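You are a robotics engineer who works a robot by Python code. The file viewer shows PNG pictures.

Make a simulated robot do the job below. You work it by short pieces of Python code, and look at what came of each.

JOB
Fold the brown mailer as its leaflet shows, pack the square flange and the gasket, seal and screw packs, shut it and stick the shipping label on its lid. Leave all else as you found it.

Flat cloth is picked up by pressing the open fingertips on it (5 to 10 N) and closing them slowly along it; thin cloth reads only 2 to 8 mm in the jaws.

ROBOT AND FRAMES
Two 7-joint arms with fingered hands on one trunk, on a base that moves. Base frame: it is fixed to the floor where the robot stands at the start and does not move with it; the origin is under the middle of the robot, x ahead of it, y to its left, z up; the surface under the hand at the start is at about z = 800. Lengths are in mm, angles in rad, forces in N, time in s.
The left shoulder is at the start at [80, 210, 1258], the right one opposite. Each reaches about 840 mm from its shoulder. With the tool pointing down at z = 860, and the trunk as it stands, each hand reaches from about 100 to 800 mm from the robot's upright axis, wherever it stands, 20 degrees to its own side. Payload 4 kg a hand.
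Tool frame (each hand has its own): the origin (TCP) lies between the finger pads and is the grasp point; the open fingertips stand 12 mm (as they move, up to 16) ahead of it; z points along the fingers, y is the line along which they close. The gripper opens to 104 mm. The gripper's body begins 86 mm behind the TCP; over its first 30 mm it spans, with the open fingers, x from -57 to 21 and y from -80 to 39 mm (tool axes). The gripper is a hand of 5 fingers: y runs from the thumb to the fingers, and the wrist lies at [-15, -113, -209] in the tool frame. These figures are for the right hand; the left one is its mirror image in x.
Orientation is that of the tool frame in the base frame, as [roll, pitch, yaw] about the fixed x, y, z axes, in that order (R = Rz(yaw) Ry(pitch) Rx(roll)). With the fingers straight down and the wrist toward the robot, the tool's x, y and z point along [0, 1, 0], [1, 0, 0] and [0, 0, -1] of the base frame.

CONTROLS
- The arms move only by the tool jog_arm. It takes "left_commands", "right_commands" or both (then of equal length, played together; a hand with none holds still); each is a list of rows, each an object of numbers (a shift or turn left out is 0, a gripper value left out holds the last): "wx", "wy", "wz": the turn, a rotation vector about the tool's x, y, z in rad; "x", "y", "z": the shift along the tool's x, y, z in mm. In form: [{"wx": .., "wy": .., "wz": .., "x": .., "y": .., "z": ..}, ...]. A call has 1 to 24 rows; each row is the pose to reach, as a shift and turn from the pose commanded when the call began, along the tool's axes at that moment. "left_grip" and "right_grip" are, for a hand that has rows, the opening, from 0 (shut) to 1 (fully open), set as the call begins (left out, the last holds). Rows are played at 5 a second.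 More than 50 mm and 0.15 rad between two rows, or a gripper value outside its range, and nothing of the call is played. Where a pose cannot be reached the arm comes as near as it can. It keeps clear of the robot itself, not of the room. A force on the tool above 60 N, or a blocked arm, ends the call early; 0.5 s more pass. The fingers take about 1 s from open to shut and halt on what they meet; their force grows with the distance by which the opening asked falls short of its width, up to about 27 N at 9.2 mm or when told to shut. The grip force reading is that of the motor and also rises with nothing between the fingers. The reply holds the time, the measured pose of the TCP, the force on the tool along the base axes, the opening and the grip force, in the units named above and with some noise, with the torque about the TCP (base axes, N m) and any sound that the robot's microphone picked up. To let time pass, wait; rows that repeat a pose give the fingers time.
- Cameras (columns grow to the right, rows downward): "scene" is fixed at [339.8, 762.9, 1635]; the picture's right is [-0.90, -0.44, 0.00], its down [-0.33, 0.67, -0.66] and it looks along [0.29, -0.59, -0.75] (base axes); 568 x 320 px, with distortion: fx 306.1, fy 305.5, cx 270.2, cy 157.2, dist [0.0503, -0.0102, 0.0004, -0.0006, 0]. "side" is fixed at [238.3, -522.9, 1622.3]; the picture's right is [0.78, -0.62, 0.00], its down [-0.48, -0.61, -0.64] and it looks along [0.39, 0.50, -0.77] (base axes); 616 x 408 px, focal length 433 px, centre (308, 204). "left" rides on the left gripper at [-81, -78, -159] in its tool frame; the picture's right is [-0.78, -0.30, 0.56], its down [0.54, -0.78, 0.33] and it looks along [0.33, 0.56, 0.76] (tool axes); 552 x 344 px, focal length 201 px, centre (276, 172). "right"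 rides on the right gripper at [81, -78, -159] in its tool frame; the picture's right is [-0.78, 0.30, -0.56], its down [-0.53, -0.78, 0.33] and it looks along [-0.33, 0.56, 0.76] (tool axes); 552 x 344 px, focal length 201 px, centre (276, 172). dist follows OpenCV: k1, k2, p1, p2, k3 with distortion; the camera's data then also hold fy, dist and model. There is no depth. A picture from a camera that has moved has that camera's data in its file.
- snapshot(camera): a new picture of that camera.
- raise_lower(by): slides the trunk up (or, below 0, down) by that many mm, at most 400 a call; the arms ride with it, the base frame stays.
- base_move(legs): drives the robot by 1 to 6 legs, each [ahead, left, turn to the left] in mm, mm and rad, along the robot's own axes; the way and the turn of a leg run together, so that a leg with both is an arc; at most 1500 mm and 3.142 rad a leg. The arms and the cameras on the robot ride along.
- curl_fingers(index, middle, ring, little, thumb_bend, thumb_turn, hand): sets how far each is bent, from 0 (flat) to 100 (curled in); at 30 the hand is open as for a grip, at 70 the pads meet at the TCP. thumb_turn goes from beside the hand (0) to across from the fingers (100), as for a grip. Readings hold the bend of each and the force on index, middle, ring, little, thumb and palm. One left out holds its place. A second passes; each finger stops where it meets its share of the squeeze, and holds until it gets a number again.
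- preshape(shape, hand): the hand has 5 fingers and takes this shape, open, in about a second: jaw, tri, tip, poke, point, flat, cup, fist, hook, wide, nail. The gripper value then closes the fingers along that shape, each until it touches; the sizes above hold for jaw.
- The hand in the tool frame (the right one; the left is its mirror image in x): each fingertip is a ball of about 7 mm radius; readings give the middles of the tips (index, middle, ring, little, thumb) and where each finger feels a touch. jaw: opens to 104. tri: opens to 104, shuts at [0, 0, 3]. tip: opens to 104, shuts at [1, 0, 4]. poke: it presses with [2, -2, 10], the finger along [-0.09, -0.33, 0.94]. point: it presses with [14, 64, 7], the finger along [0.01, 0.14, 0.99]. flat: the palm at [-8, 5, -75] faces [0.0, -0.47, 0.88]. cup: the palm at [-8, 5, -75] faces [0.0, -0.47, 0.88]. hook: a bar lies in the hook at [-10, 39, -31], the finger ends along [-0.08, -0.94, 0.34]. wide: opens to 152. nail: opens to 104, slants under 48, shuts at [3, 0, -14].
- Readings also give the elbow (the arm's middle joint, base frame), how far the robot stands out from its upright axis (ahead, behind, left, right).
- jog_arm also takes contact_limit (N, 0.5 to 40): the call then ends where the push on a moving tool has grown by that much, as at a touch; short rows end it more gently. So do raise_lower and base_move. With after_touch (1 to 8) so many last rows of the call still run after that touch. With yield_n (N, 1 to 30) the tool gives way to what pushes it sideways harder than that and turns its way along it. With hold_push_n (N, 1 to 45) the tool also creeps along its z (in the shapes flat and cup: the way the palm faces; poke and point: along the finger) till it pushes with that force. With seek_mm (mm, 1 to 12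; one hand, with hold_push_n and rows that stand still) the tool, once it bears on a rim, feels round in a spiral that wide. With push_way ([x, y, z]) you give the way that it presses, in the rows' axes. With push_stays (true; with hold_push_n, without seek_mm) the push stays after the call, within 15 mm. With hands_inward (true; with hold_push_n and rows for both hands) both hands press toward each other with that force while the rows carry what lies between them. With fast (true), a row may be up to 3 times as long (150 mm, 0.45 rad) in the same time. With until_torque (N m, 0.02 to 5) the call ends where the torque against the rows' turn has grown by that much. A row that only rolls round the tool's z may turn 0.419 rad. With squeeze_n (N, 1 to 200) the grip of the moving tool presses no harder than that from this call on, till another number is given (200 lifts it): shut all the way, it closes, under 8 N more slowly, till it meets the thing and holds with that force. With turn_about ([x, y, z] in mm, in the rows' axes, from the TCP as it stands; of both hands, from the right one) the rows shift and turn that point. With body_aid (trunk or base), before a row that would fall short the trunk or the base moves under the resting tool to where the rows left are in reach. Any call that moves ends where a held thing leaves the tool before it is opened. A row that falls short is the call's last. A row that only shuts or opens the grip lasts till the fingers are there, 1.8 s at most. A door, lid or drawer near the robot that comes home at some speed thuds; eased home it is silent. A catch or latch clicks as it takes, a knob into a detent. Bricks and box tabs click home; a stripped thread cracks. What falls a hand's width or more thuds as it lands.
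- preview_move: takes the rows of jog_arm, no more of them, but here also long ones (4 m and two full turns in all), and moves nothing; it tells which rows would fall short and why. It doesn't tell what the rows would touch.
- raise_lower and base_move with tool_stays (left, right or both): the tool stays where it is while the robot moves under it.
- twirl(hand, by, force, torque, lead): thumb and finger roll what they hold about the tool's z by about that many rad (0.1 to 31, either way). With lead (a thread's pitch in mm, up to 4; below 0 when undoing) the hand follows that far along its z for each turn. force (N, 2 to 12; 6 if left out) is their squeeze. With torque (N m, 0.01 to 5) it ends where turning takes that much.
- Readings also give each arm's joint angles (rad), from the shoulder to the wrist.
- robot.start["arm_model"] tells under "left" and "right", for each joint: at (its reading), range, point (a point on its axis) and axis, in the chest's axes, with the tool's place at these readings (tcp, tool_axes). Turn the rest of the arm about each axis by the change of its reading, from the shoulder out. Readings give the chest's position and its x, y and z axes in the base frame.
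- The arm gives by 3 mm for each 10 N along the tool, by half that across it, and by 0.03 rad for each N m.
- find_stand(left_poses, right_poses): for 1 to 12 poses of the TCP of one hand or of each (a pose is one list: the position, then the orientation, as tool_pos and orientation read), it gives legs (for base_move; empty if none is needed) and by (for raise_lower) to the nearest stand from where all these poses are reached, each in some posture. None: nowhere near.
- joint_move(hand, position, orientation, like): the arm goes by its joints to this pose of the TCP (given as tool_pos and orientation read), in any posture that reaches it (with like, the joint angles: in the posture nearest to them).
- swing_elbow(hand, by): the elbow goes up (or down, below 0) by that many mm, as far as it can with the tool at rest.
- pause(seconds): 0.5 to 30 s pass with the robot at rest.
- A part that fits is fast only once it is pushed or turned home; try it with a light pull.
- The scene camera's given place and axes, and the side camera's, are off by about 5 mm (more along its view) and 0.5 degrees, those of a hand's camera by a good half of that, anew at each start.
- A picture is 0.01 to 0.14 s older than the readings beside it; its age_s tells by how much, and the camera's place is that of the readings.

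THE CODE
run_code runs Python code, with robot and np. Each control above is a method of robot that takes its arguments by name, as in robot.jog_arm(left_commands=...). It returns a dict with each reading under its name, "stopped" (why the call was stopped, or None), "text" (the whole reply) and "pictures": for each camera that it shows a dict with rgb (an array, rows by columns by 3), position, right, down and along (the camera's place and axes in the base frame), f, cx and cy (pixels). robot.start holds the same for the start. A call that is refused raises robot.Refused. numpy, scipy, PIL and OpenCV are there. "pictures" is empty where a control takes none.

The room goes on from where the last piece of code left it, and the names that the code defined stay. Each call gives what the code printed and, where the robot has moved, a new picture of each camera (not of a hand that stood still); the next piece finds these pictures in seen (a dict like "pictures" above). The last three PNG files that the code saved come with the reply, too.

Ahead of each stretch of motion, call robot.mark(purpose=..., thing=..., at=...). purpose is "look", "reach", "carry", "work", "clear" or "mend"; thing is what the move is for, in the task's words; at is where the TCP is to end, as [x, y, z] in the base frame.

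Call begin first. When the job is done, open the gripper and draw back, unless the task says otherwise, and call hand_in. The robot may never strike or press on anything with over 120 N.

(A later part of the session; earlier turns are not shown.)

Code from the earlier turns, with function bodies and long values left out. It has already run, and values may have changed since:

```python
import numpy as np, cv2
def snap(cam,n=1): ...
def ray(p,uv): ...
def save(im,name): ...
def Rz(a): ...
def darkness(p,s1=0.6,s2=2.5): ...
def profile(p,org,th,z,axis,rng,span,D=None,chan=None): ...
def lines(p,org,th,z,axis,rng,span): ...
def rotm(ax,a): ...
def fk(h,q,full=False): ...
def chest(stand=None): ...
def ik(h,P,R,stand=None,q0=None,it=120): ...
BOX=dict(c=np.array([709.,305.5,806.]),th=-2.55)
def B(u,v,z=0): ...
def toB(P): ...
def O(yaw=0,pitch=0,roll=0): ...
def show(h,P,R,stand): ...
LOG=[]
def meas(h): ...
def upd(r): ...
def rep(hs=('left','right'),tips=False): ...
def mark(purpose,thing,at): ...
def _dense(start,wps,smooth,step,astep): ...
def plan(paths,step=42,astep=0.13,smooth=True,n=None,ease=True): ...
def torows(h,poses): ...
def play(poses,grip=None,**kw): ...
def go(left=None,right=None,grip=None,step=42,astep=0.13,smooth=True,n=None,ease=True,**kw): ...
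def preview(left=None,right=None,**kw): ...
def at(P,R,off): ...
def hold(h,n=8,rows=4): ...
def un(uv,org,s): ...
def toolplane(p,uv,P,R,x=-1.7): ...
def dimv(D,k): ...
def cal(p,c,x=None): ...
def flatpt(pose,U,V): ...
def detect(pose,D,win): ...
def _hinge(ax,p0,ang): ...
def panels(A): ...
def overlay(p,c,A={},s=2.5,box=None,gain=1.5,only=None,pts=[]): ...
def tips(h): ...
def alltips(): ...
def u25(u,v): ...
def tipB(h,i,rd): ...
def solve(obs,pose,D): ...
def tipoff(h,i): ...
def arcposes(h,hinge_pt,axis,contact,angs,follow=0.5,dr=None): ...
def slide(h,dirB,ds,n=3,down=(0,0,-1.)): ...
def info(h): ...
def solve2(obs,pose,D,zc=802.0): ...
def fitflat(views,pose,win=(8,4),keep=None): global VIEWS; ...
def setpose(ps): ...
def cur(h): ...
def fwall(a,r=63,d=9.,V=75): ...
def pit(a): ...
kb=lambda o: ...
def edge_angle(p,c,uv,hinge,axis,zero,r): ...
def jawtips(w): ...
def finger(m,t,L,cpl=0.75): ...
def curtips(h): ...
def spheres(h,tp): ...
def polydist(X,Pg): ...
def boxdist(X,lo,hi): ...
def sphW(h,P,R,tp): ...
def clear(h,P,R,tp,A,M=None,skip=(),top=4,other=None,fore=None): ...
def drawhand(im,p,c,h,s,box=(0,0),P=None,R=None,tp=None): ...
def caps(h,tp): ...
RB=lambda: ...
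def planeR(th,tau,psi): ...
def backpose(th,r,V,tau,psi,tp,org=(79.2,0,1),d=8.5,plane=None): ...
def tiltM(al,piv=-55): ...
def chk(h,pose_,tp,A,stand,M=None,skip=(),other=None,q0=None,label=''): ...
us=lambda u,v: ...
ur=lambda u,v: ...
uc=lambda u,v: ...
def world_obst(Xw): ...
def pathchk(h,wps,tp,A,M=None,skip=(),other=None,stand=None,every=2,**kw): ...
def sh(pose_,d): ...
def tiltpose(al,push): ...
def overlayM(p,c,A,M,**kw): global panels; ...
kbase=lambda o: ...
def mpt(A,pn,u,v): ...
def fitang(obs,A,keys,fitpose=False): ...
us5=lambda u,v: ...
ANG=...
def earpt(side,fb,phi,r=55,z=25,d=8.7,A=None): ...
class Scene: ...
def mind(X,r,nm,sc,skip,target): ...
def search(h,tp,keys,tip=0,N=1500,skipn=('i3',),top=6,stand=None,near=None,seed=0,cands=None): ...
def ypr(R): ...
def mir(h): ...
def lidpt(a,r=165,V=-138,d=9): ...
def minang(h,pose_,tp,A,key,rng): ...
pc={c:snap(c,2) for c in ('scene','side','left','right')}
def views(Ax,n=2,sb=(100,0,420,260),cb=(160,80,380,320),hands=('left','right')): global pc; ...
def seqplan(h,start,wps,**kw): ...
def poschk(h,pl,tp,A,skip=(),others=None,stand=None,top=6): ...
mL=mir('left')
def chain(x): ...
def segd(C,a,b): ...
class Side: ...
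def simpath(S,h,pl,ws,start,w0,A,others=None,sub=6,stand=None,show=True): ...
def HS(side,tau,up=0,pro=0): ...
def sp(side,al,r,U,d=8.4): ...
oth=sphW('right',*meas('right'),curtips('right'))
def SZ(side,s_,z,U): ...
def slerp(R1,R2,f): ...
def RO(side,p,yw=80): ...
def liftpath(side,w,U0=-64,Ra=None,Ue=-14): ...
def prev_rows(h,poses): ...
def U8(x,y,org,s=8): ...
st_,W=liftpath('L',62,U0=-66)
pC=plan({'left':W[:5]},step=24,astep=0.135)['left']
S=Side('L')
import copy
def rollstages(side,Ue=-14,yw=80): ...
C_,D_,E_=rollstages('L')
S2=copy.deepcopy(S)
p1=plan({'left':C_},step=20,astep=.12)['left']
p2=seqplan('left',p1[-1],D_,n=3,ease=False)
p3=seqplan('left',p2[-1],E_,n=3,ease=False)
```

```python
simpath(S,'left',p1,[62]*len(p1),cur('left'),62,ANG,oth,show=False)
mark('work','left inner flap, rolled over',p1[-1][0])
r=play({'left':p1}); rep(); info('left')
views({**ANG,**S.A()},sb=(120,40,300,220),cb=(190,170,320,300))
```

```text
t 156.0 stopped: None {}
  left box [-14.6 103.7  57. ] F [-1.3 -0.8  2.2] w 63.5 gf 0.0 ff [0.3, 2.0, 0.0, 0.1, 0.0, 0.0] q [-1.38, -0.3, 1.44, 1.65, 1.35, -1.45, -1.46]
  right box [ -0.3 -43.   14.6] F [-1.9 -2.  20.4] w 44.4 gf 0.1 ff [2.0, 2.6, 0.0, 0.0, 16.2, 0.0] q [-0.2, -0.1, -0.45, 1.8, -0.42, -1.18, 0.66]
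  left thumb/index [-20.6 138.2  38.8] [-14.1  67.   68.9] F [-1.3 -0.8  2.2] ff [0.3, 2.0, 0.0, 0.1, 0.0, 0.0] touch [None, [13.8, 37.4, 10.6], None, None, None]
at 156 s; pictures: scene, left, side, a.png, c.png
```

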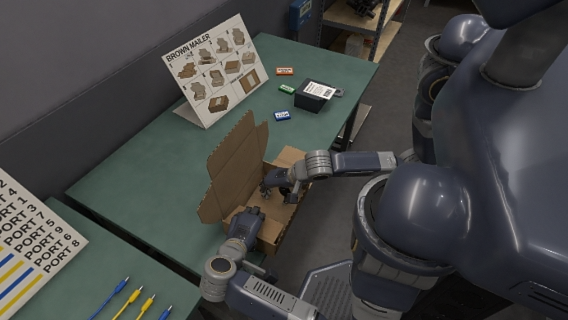

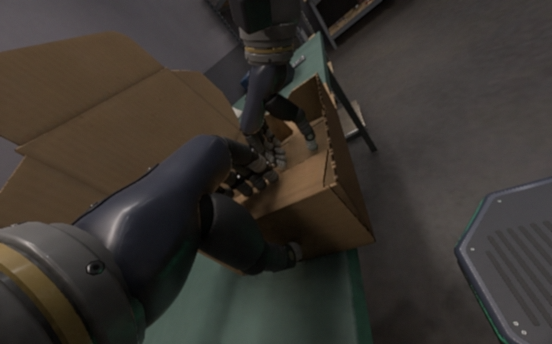

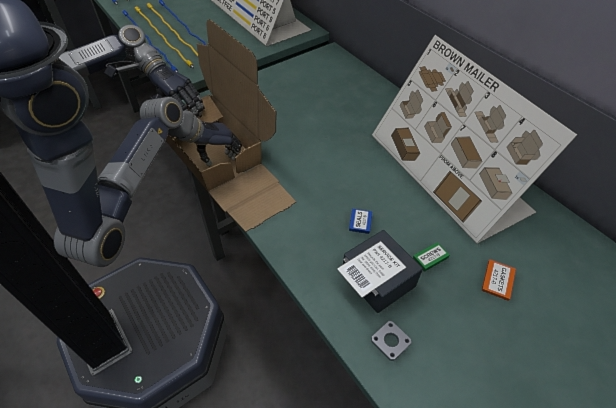

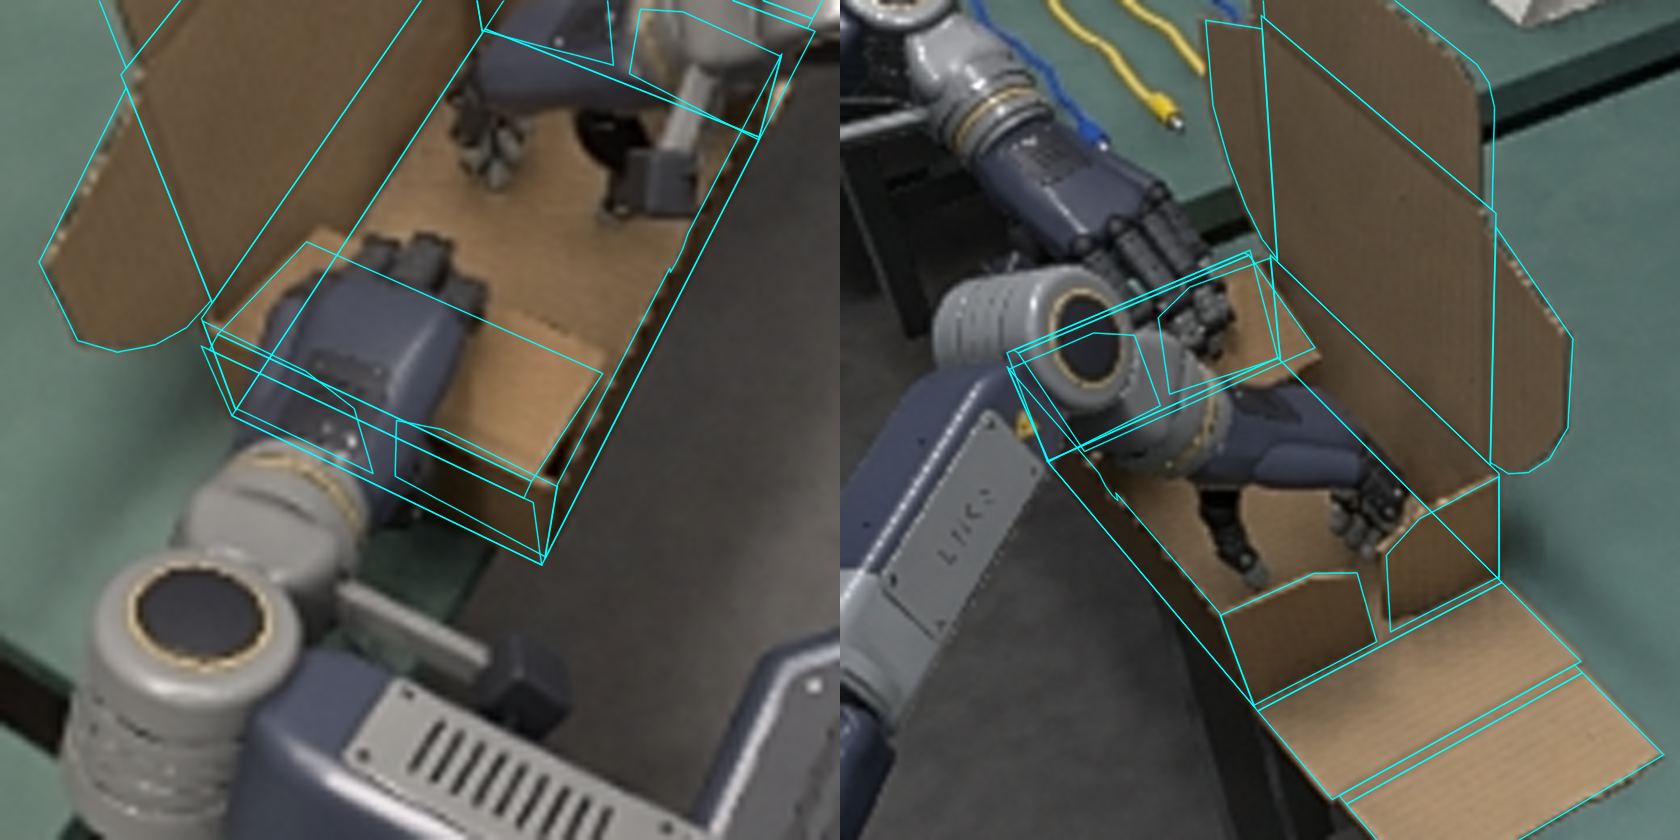

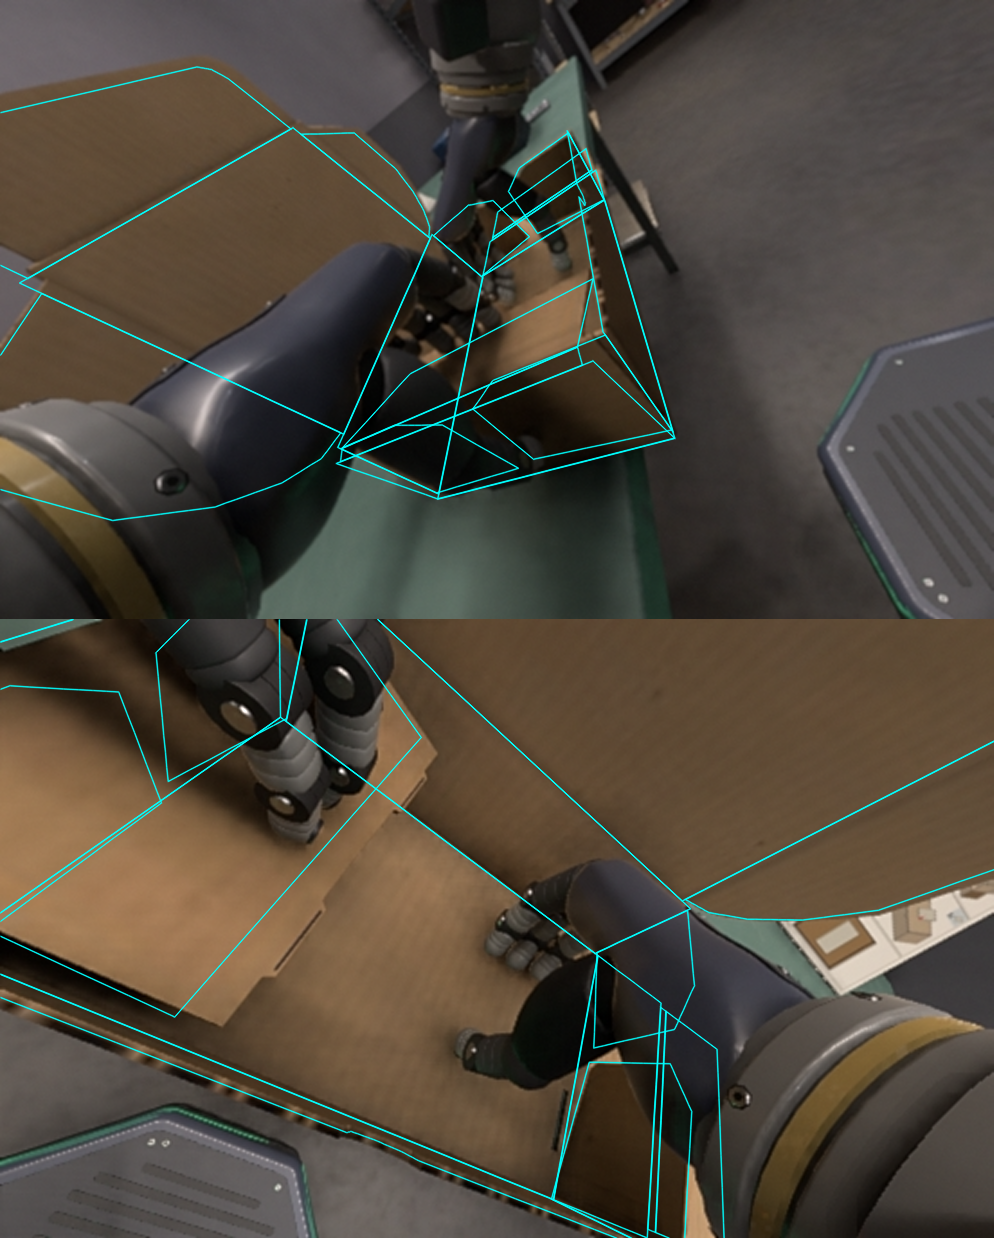

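```python
p2=plan({'left':D_},n=3,ease=False)['left']
r=play({'left':p2},grip={'left':40/104},squeeze_n=12); rep(); info('left')
views({**ANG,'sL':90,'pL':85,'iL':60},sb=(120,40,300,220),cb=(190,170,320,300))
```

```text
t 157.1 stopped: None {}
  left box [-13.6 111.2  40.5] F [ 0.5 -2.5  1.2] w 46.0 gf 5.0 ff [0.9, 1.7, 0.0, 0.0, 0.0, 0.1] q [-1.56, -0.35, 1.48, 1.72, 1.13, -1.41, -1.27]
  right box [ -0.8 -42.6  15.2] F [-0.5 -0.2 21.8] w 41.8 gf 0.1 ff [0.0, 2.0, 0.0, 0.1, 20.6, 0.1] q [-0.2, -0.1, -0.45, 1.81, -0.42, -1.19, 0.66]
  left thumb/index [-18.3 136.6  32.3] [-14.8  80.   41.8] F [ 0.5 -2.5  1.2] ff [0.9, 1.7, 0.0, 0.0, 0.0, 0.1] touch [[-4.2, 26.2, 6.7], [12.7, 29.2, 8.3], None, None, None]
at 158 s; pictures: scene, left, side, a.png, c.png
```

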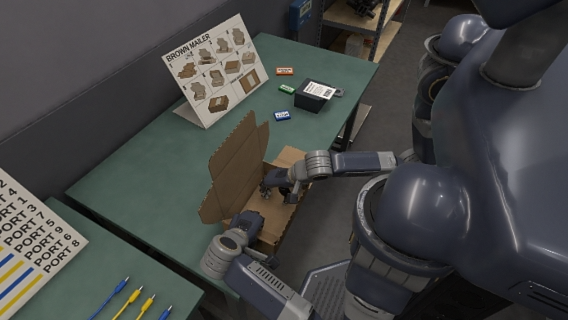

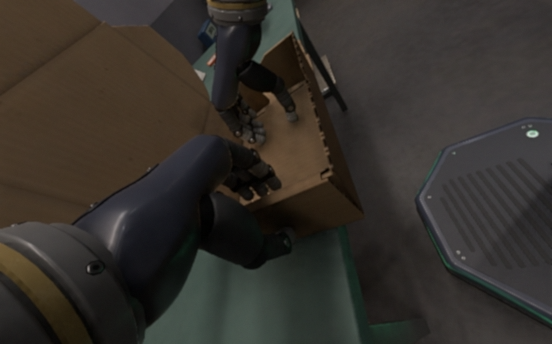

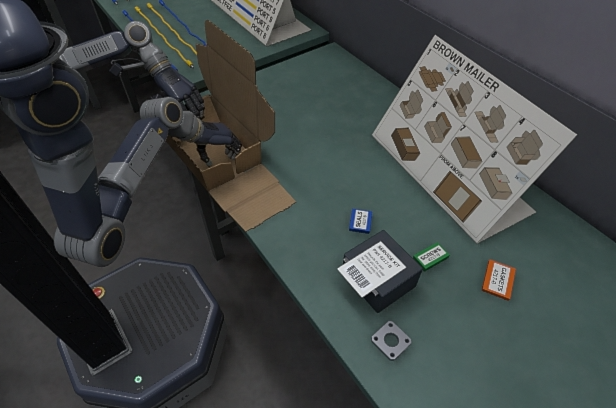

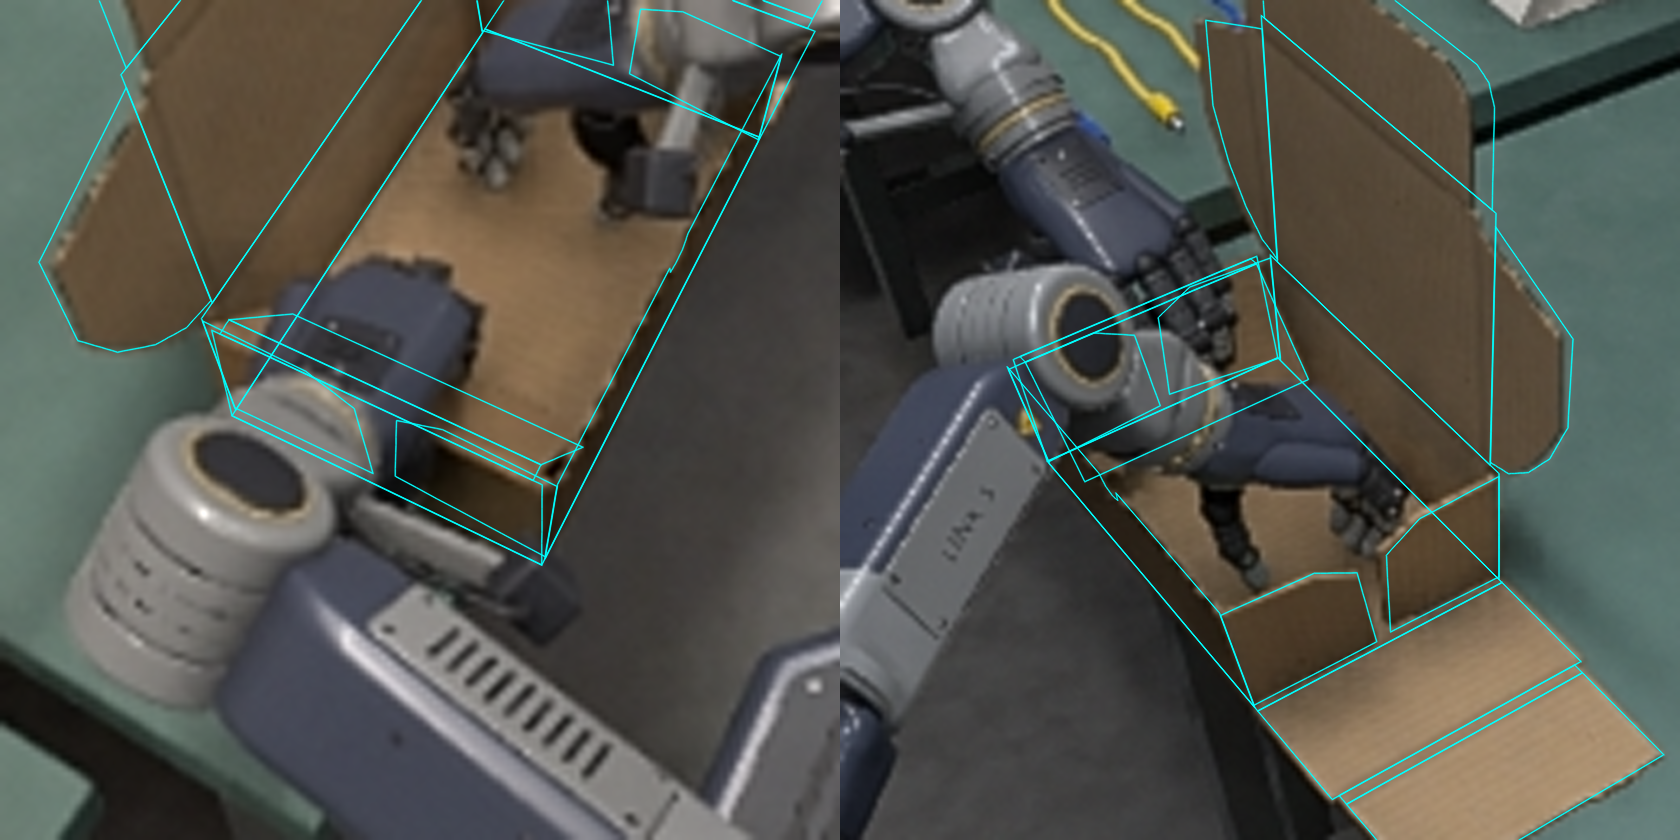

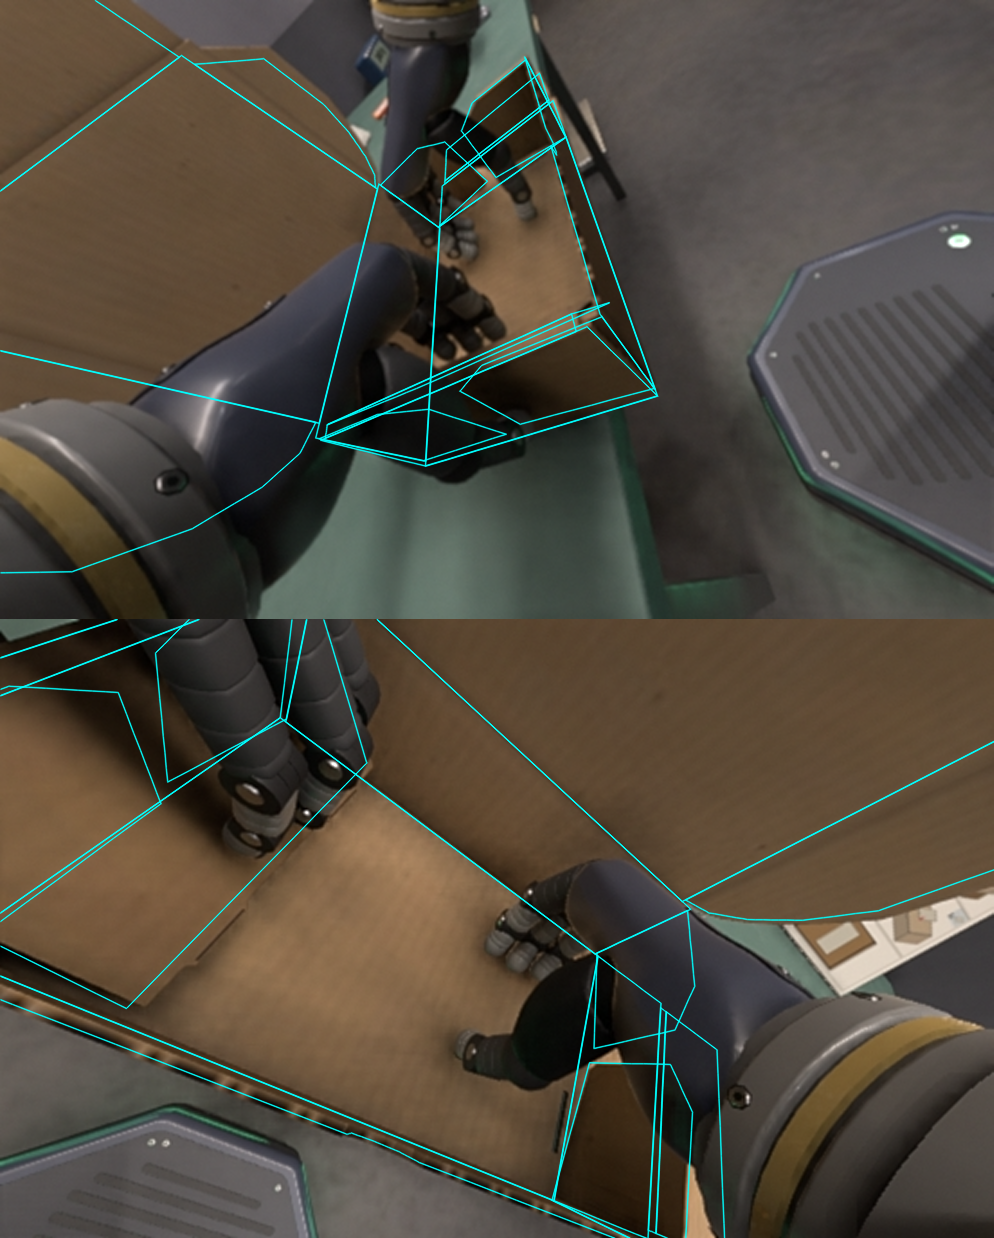

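```python
p3=plan({'left':E_},n=3,ease=False)['left']; p3=p3+[p3[-1]]*2
r=play({'left':p3},grip={'left':0},squeeze_n=18); rep(tips=True); info('left'); print(r['text'][:600])
views({**ANG,'sL':90,'pL':90,'iL':90},sb=(120,40,300,220),cb=(190,170,320,300))
```

```text
t 159.5 stopped: None {}
  left box [-11.2 119.7  35. ] F [-3.7 -2.6  5.1] w 25.6 gf 18.0 ff [7.8, 5.2, 0.1, 0.8, 12.0, 0.1] q [-1.74, -0.43, 1.59, 1.65, 1.18, -1.44, -1.31]
    tips tool [[-6.1, 19.4, 3.2], [11.6, 20.5, 2.8], [27.0, 22.9, -0.1], [41.8, 21.4, -11.5], [-1.4, -13.3, 0.3]] 
    tips box [[-16.0, 99.7, 34.5], [1.7, 99.8, 34.9], [17.2, 98.9, 38.1], [31.8, 102.9, 49.1], [-13.5, 132.7, 32.9]]
  right box [ -1.7 -43.4  15.7] F [-1.5 -1.6 20.7] w 43.9 gf 0.0 ff [2.0, 2.1, 0.0, 0.0, 16.6, 0.0] q [-0.2, -0.1, -0.45, 1.8, -0.42, -1.19, 0.66]
    tips tool [[5.5, 28.8, 4.7], [-11.2, 29.4, 4.1], [-26.9, 29.6, 0.6], [-42.2, 32.3, -10.8], [-0.2, -29.7, 3.1]] 
    tips box [[27.1, -37.8, 11.1], [27.8, -54.5, 11.5], [28.0, -70.2, 14.9], [30.8, -85.6, 26.2], [-31.4, -43.7, 12.6]]
  left thumb/index [-13.5 132.7  32.9] [-16.   99.7  34.5] F [-3.4 -1.5  4.1] ff [7.8, 5.2, 0.1, 0.8, 12.0, 0.1] touch [[-6.2, 14.7, 3.8], [11.8, 15.9, 4.2], None, [42.6, 16.8, -10.9], [-2.4, -8.7, 1.8]]
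time_s: 159.5
left_tool_pos: [564.1, 430.5, 835.0]
left_orientation: [3.006, 0.005, 0.057]
left_force: [-3.7, -2.6, 5.1]
left_mean force: [-3.37, -1.45, 4.1]
left_torque: [-0.01, 0.02, -0.04]
left_grip_width: 25.6
left_grip_force: 18.0
left_shape: jaw
left_bend: [61.0, 60.0, 58.0, 61.0, 62.0, 100.0]
left_finger forces: [7.8, 5.2, 0.1, 0.8, 12.0, 0.1]
left_fingertips: [[-6.1, 19.4, 3.2], [11.6, 20.5, 2.8], [27.0, 22.9, -0.1], [41.8, 21.4, -11.5], [-1.4, -13.3, 0.3]]
left_touch: [[-6.2, 14.7, 3.8], [11.8, 15.9, 4.2], -, [42.6, 16.8, -10.9], [-2.4, -8.7, 1.8]]
left_joint angles: [-1.74, -0.428, 1
at 159 s; pictures: scene, left, side, a.png, c.png
```

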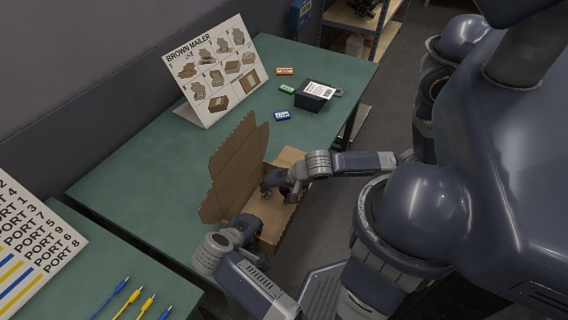

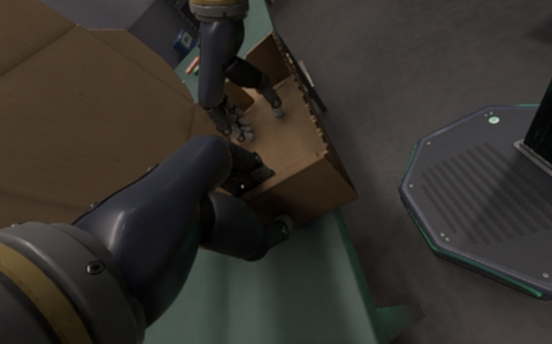

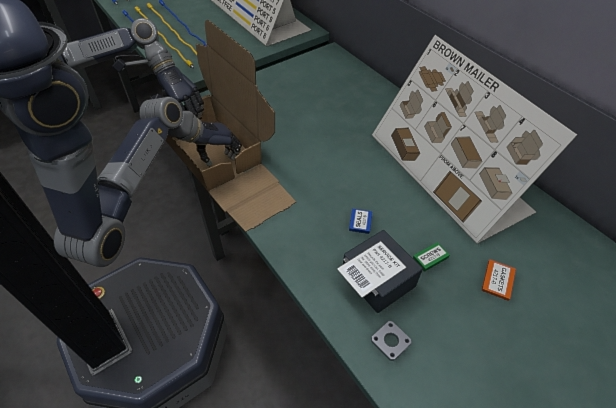

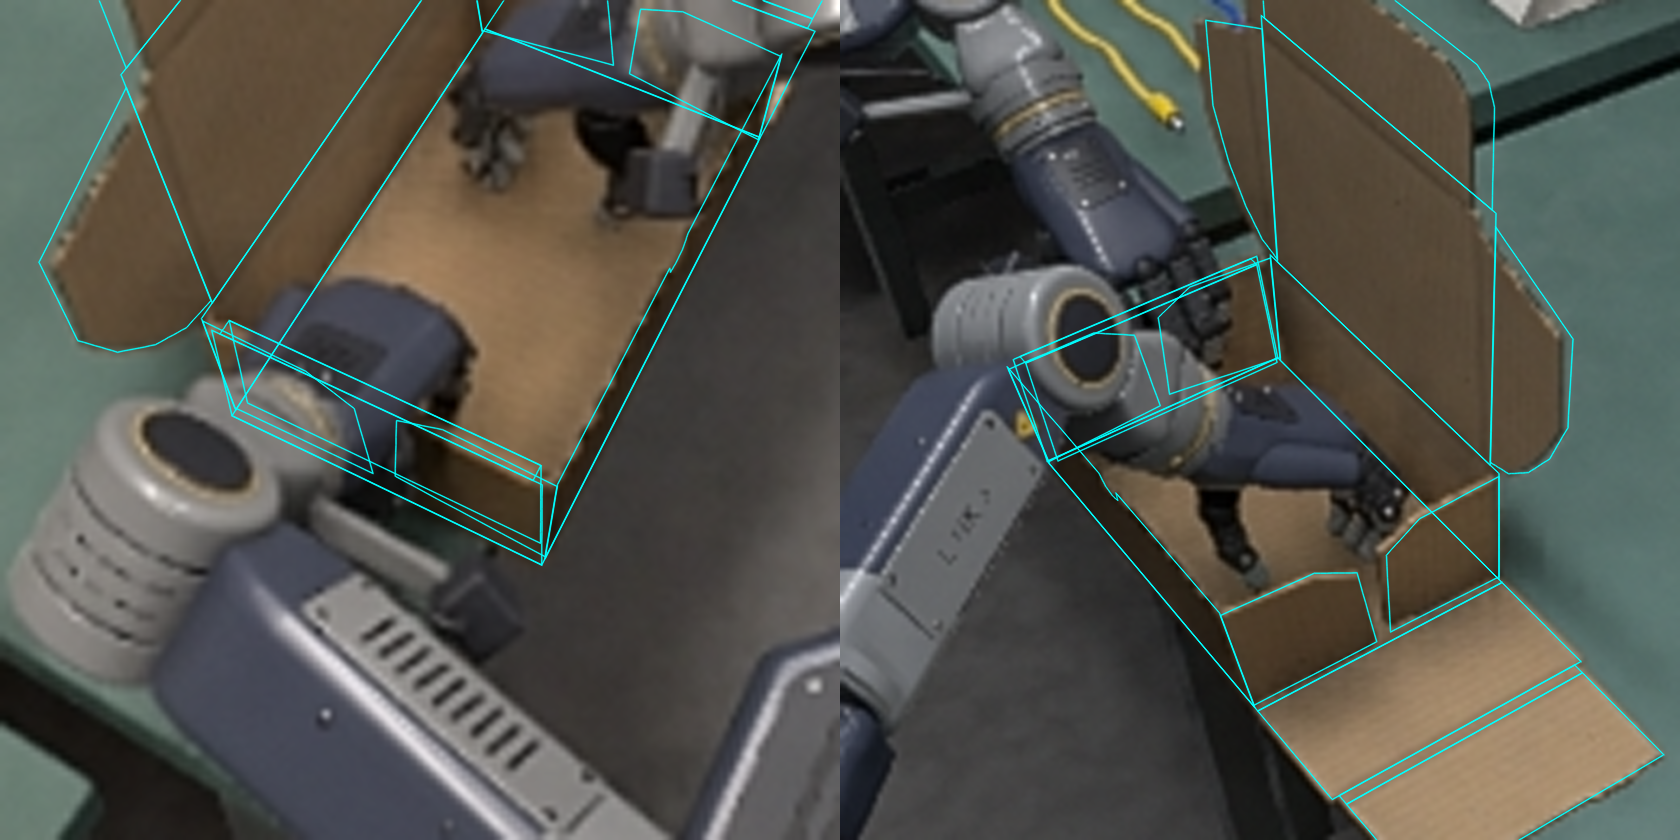

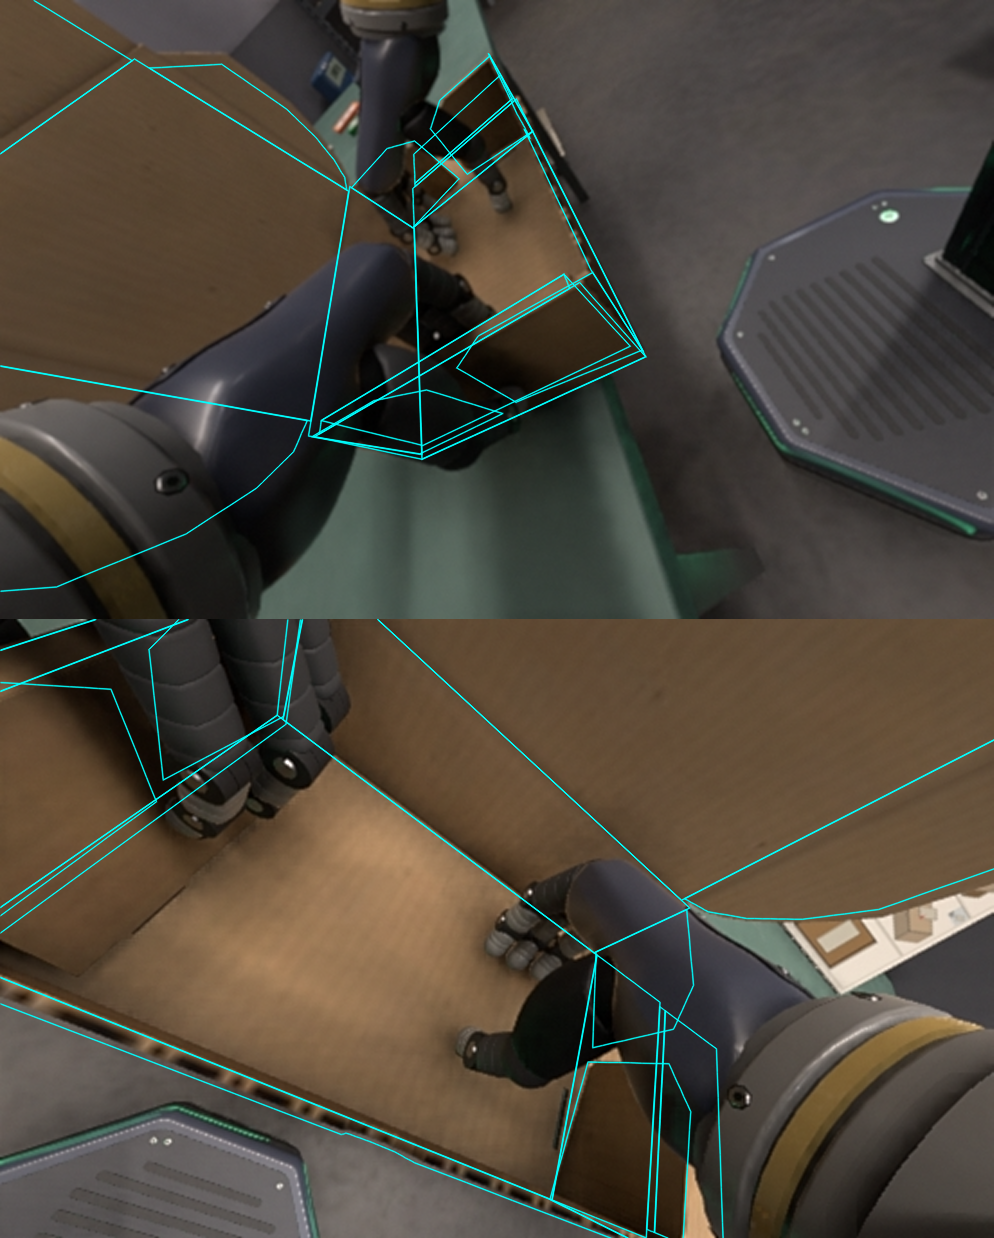

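```python
print({k:v for k,v in LOG[-1].items() if 'sound' in k or 'hear' in k}, r['text'][-300:])
p_=snap('right',6); pl_=snap('left',6)
a=overlay(p_,'right',None,s=6,box=(0,40,220,220),gain=2.0); b=overlay(p_,'right',{**ANG,'sL':90,'pL':100,'iL':64},s=6,box=(0,40,220,220),gain=2.0,only=['iL','base'])
save(a,'a.png'); save(b,'b.png')
save(overlay(pl_,'left',None,s=8,box=(230,110,380,240),gain=2.0),'c.png')
```

```text
{} rn about the tool's z of: [0.0, -2.967]
trunk travel left (down, up): [-632.0, 208.0]
robot x, y, heading: [190.9, 312.1, -0.042]
stands out: [448.0, 270.0, 401.0, 295.0]
chest position: [188.5, 313.3, 1255.7]
chest axes: [[0.9992, -0.0405, 0.0011], [0.0405, 0.9992, -0.0001], [-0.0011, 0.0002, 1.0]]
at 159 s; pictures: a.png, b.png, c.png
```

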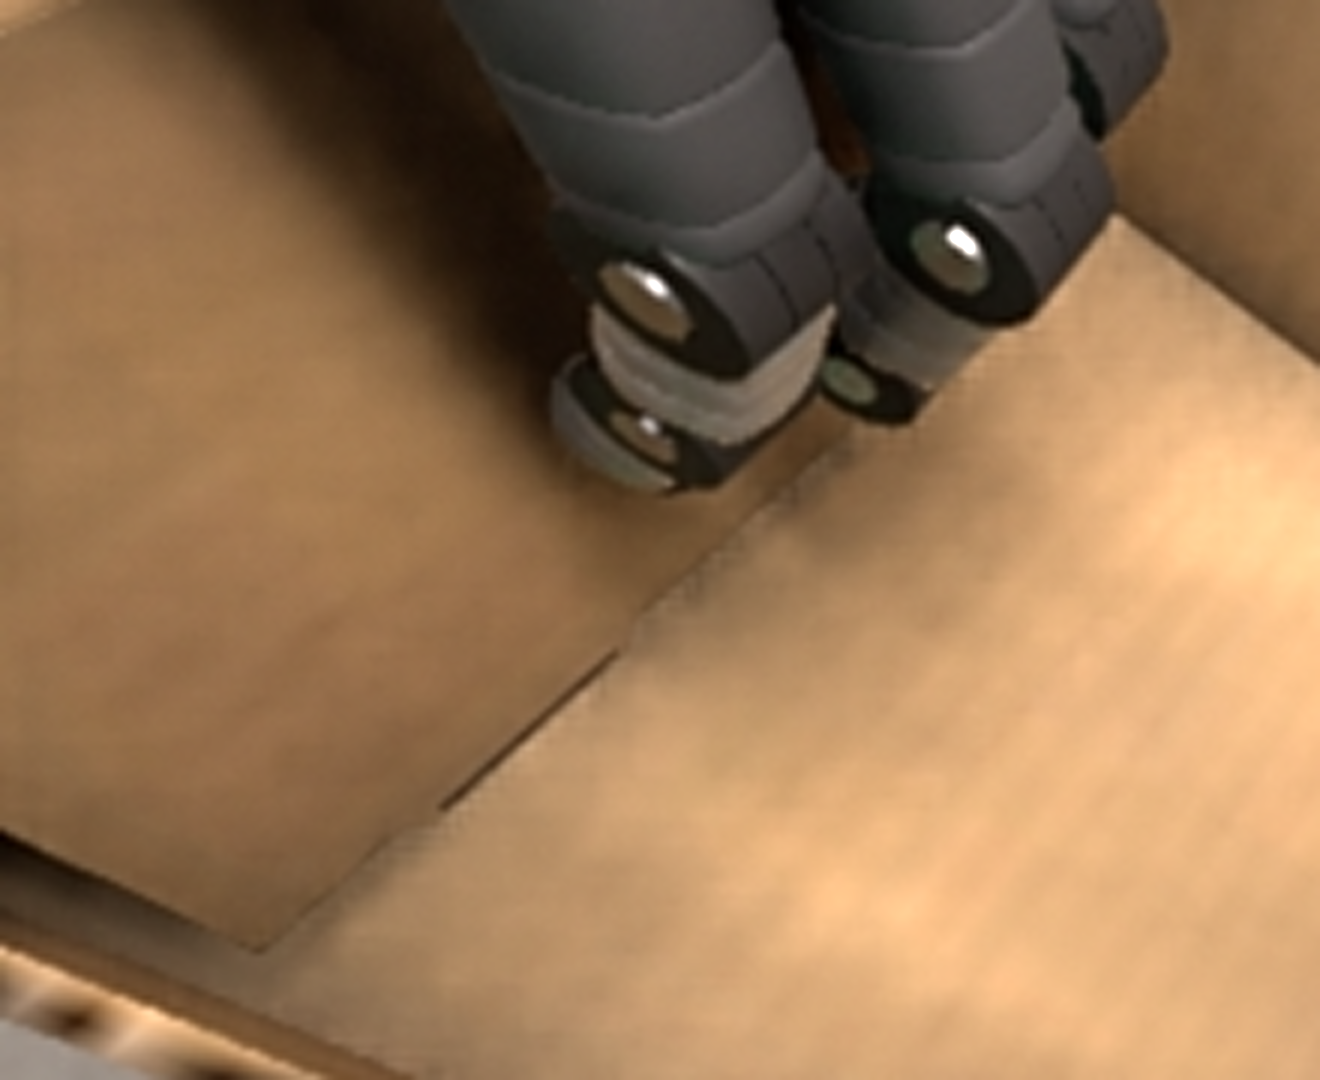

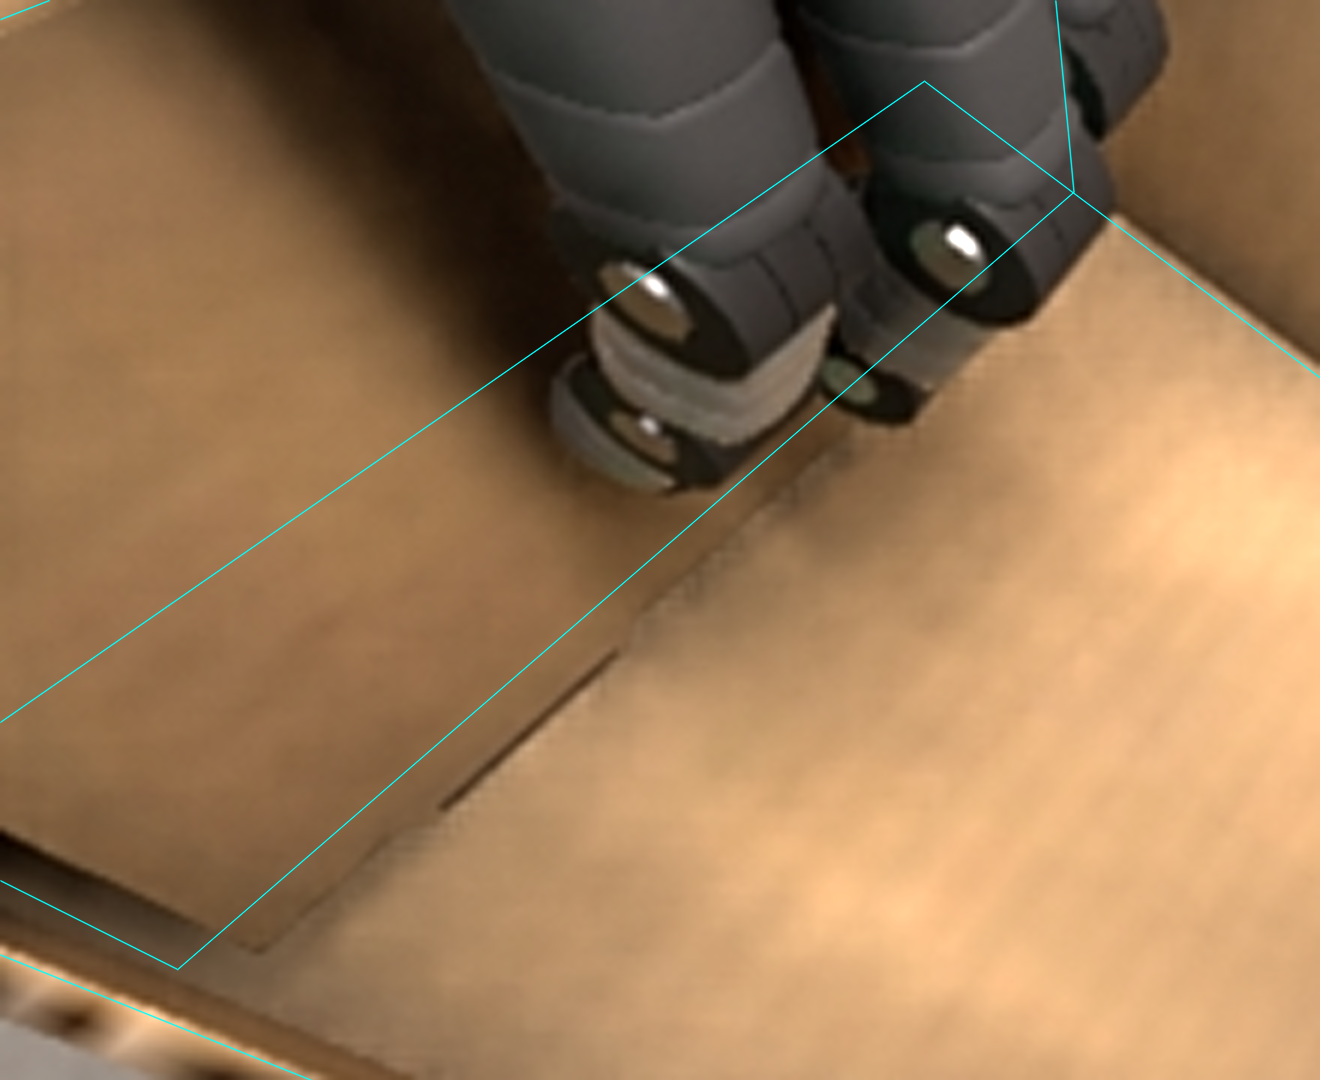

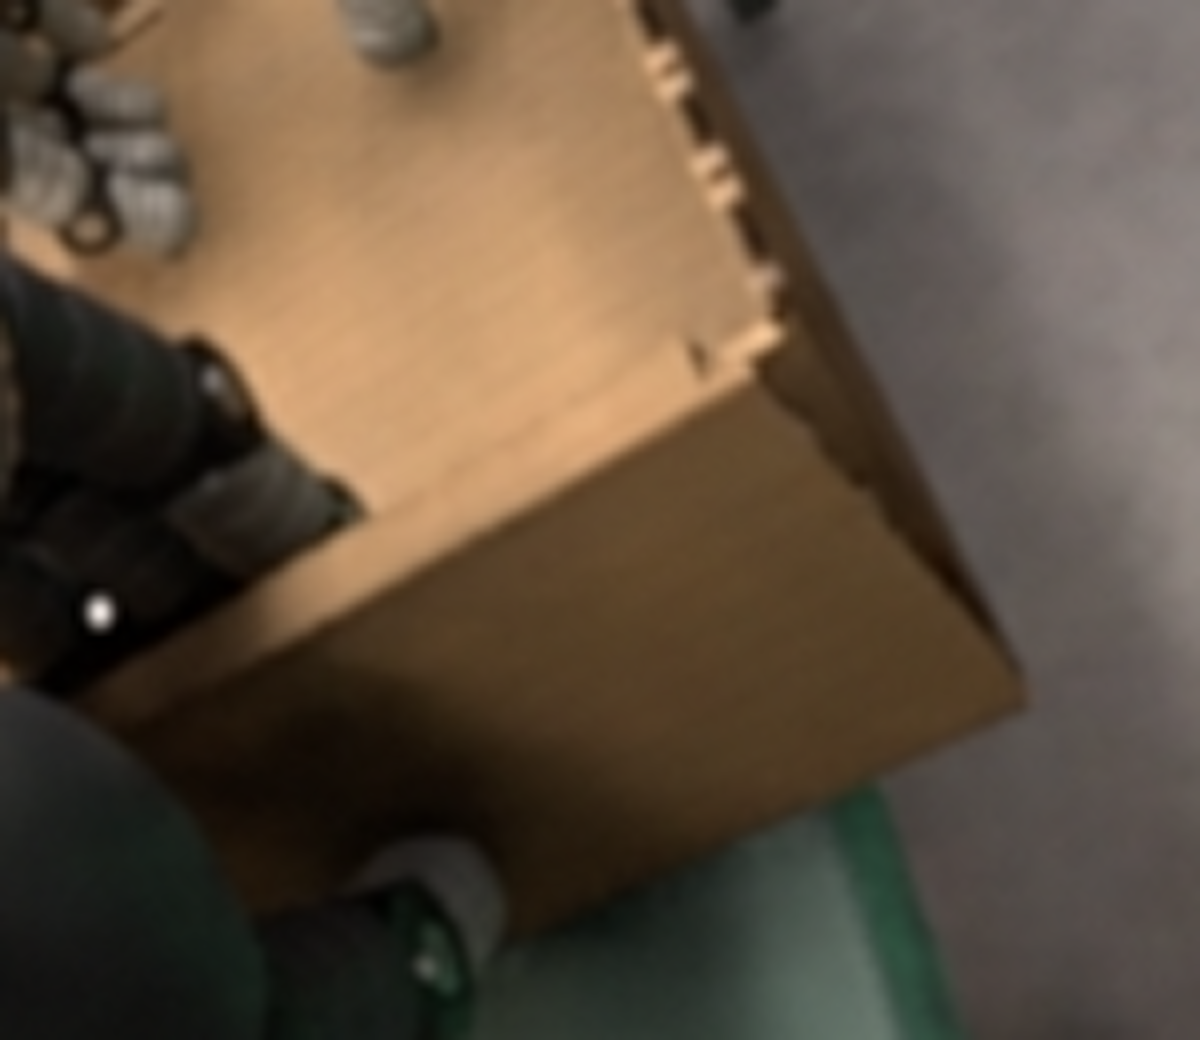

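```python
def onplane(p,c,uv,axis,val):
    q=cal(p,c); o=toB(q['position']); d=ray(q,uv)@Rz(BOX['th']); t=(val-o[axis])/d[axis]; return o+t*d
for nm_,xy,Us in(('corner',(258,950),(-75,-73,-71)),('tab front',(440,808),(-57,-55)),('tab rear',(618,652),(-25,-27))):
    for U in Us: print(nm_,U,onplane(p_,'right',U8(*xy,(0,40),6),0,U).round(1))
    for z in (3,6,9): print('   z',z,onplane(p_,'right',U8(*xy,(0,40),6),2,z).round(1))
print('cam',toB(p_['position']))
# side edge of the flap
for xy in ((0,830),(130,888)): print(onplane(p_,'right',U8(*xy,(0,40),6),0,-75).round(1))
print('floor/back line',onplane(p_,'right',U8(1120,215,(0,40),6),2,3),onplane(p_,'right',U8(1315,362,(0,40),6),2,3),'floor/front',onplane(p_,'right',U8(20,925,(0,40),6),2,3),onplane(p_,'right',U8(400,1078,(0,40),6),2,3))
```

```text
corner -75 [-75.   75.2  62.8]
corner -73 [-73.   84.9  35. ]
corner -71 [-71.   94.6   7.2]
   z 3 [-70.7  96.1   3. ]
   z 6 [-70.9  95.    6. ]
   z 9 [-71.1  94.    9. ]
tab front -57 [-57.   84.3  33.4]
tab front -55 [-55.   88.   22.4]
   z 3 [-51.5  94.6   3. ]
   z 6 [-52.   93.6   6. ]
   z 9 [-52.6  92.6   9. ]
tab rear -25 [-25.   96.4  -3.4]
tab rear -27 [-27.   94.3   2.8]
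   z 3 [-27.1  94.3   3. ]
   z 6 [-28.   93.2   6. ]
   z 9 [-29.   92.2   9. ]
cam [-80.3  34.7 173.6]
[-75.   86.6  68.9]
[-75.   80.6  67.6]
floor/back line [79.8 92.3  3. ] [79.7 54.1  3. ] floor/front [-76.5 110.6   3. ] [-76.2  79.    3. ]
at 159 s; pictures: none, as the robot has not moved
```

```python
P,R=cur('left')
pp=[(P+[0,0,2],R),(P+[0,0,4.5],R),(P+[0,0,4.5],R),(P+[0,0,4.5],R)]
r=play({'left':pp},grip={'left':0},squeeze_n=200); rep(tips=True); info('left'); print([l for l in r['text'].split('\n') if 'sound' in l or 'click' in l or 'hear' in l])
p_=snap('right',3); save(overlay(p_,'right',None,s=5,box=(0,20,240,220),gain=2.0),'a.png')
```

```text
t 160.8 stopped: None {}
  left box [-10.7 121.5  36.8] F [-2.3 -3.4  0.4] w 20.6 gf 27.1 ff [11.5, 7.6, 1.8, 1.1, 19.6, 0.0] q [-1.74, -0.43, 1.6, 1.66, 1.18, -1.44, -1.3]
    tips tool [[-6.8, 18.4, 3.4], [11.3, 20.0, 4.2], [27.1, 20.4, 0.2], [41.9, 19.9, -13.3], [-0.9, -12.8, 1.9]] 
    tips box [[-16.2, 102.4, 35.9], [2.0, 101.9, 35.2], [17.7, 103.1, 39.1], [32.5, 106.4, 52.3], [-12.4, 133.9, 33.2]]
  right box [ -1.4 -43.5  15.3] F [-2.5 -1.4 21. ] w 43.3 gf 0.0 ff [3.1, 4.1, 0.0, 0.0, 14.0, 0.0] q [-0.21, -0.1, -0.45, 1.8, -0.42, -1.18, 0.66]
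    tips tool [[5.8, 27.8, 3.7], [-10.5, 28.4, 4.0], [-26.9, 29.6, 0.6], [-42.2, 32.3, -10.8], [-0.6, -30.6, 3.1]] 
    tips box [[26.4, -37.5, 11.8], [27.1, -53.8, 11.4], [28.4, -70.2, 14.7], [31.1, -85.6, 26.1], [-32.0, -44.3, 12.0]]
  left thumb/index [-12.4 133.9  33.2] [-16.2 102.4  35.9] F [-1.7 -3.7  0.2] ff [11.5, 7.6, 1.8, 1.1, 19.6, 0.0] touch [[-6.7, 13.9, 3.9], [10.8, 15.0, 4.6], [26.9, 16.2, 0.8], [41.6, 15.0, -11.7], [-2.3, -7.8, 1.7]]
[]
at 161 s; pictures: scene, left, side, a.png
```

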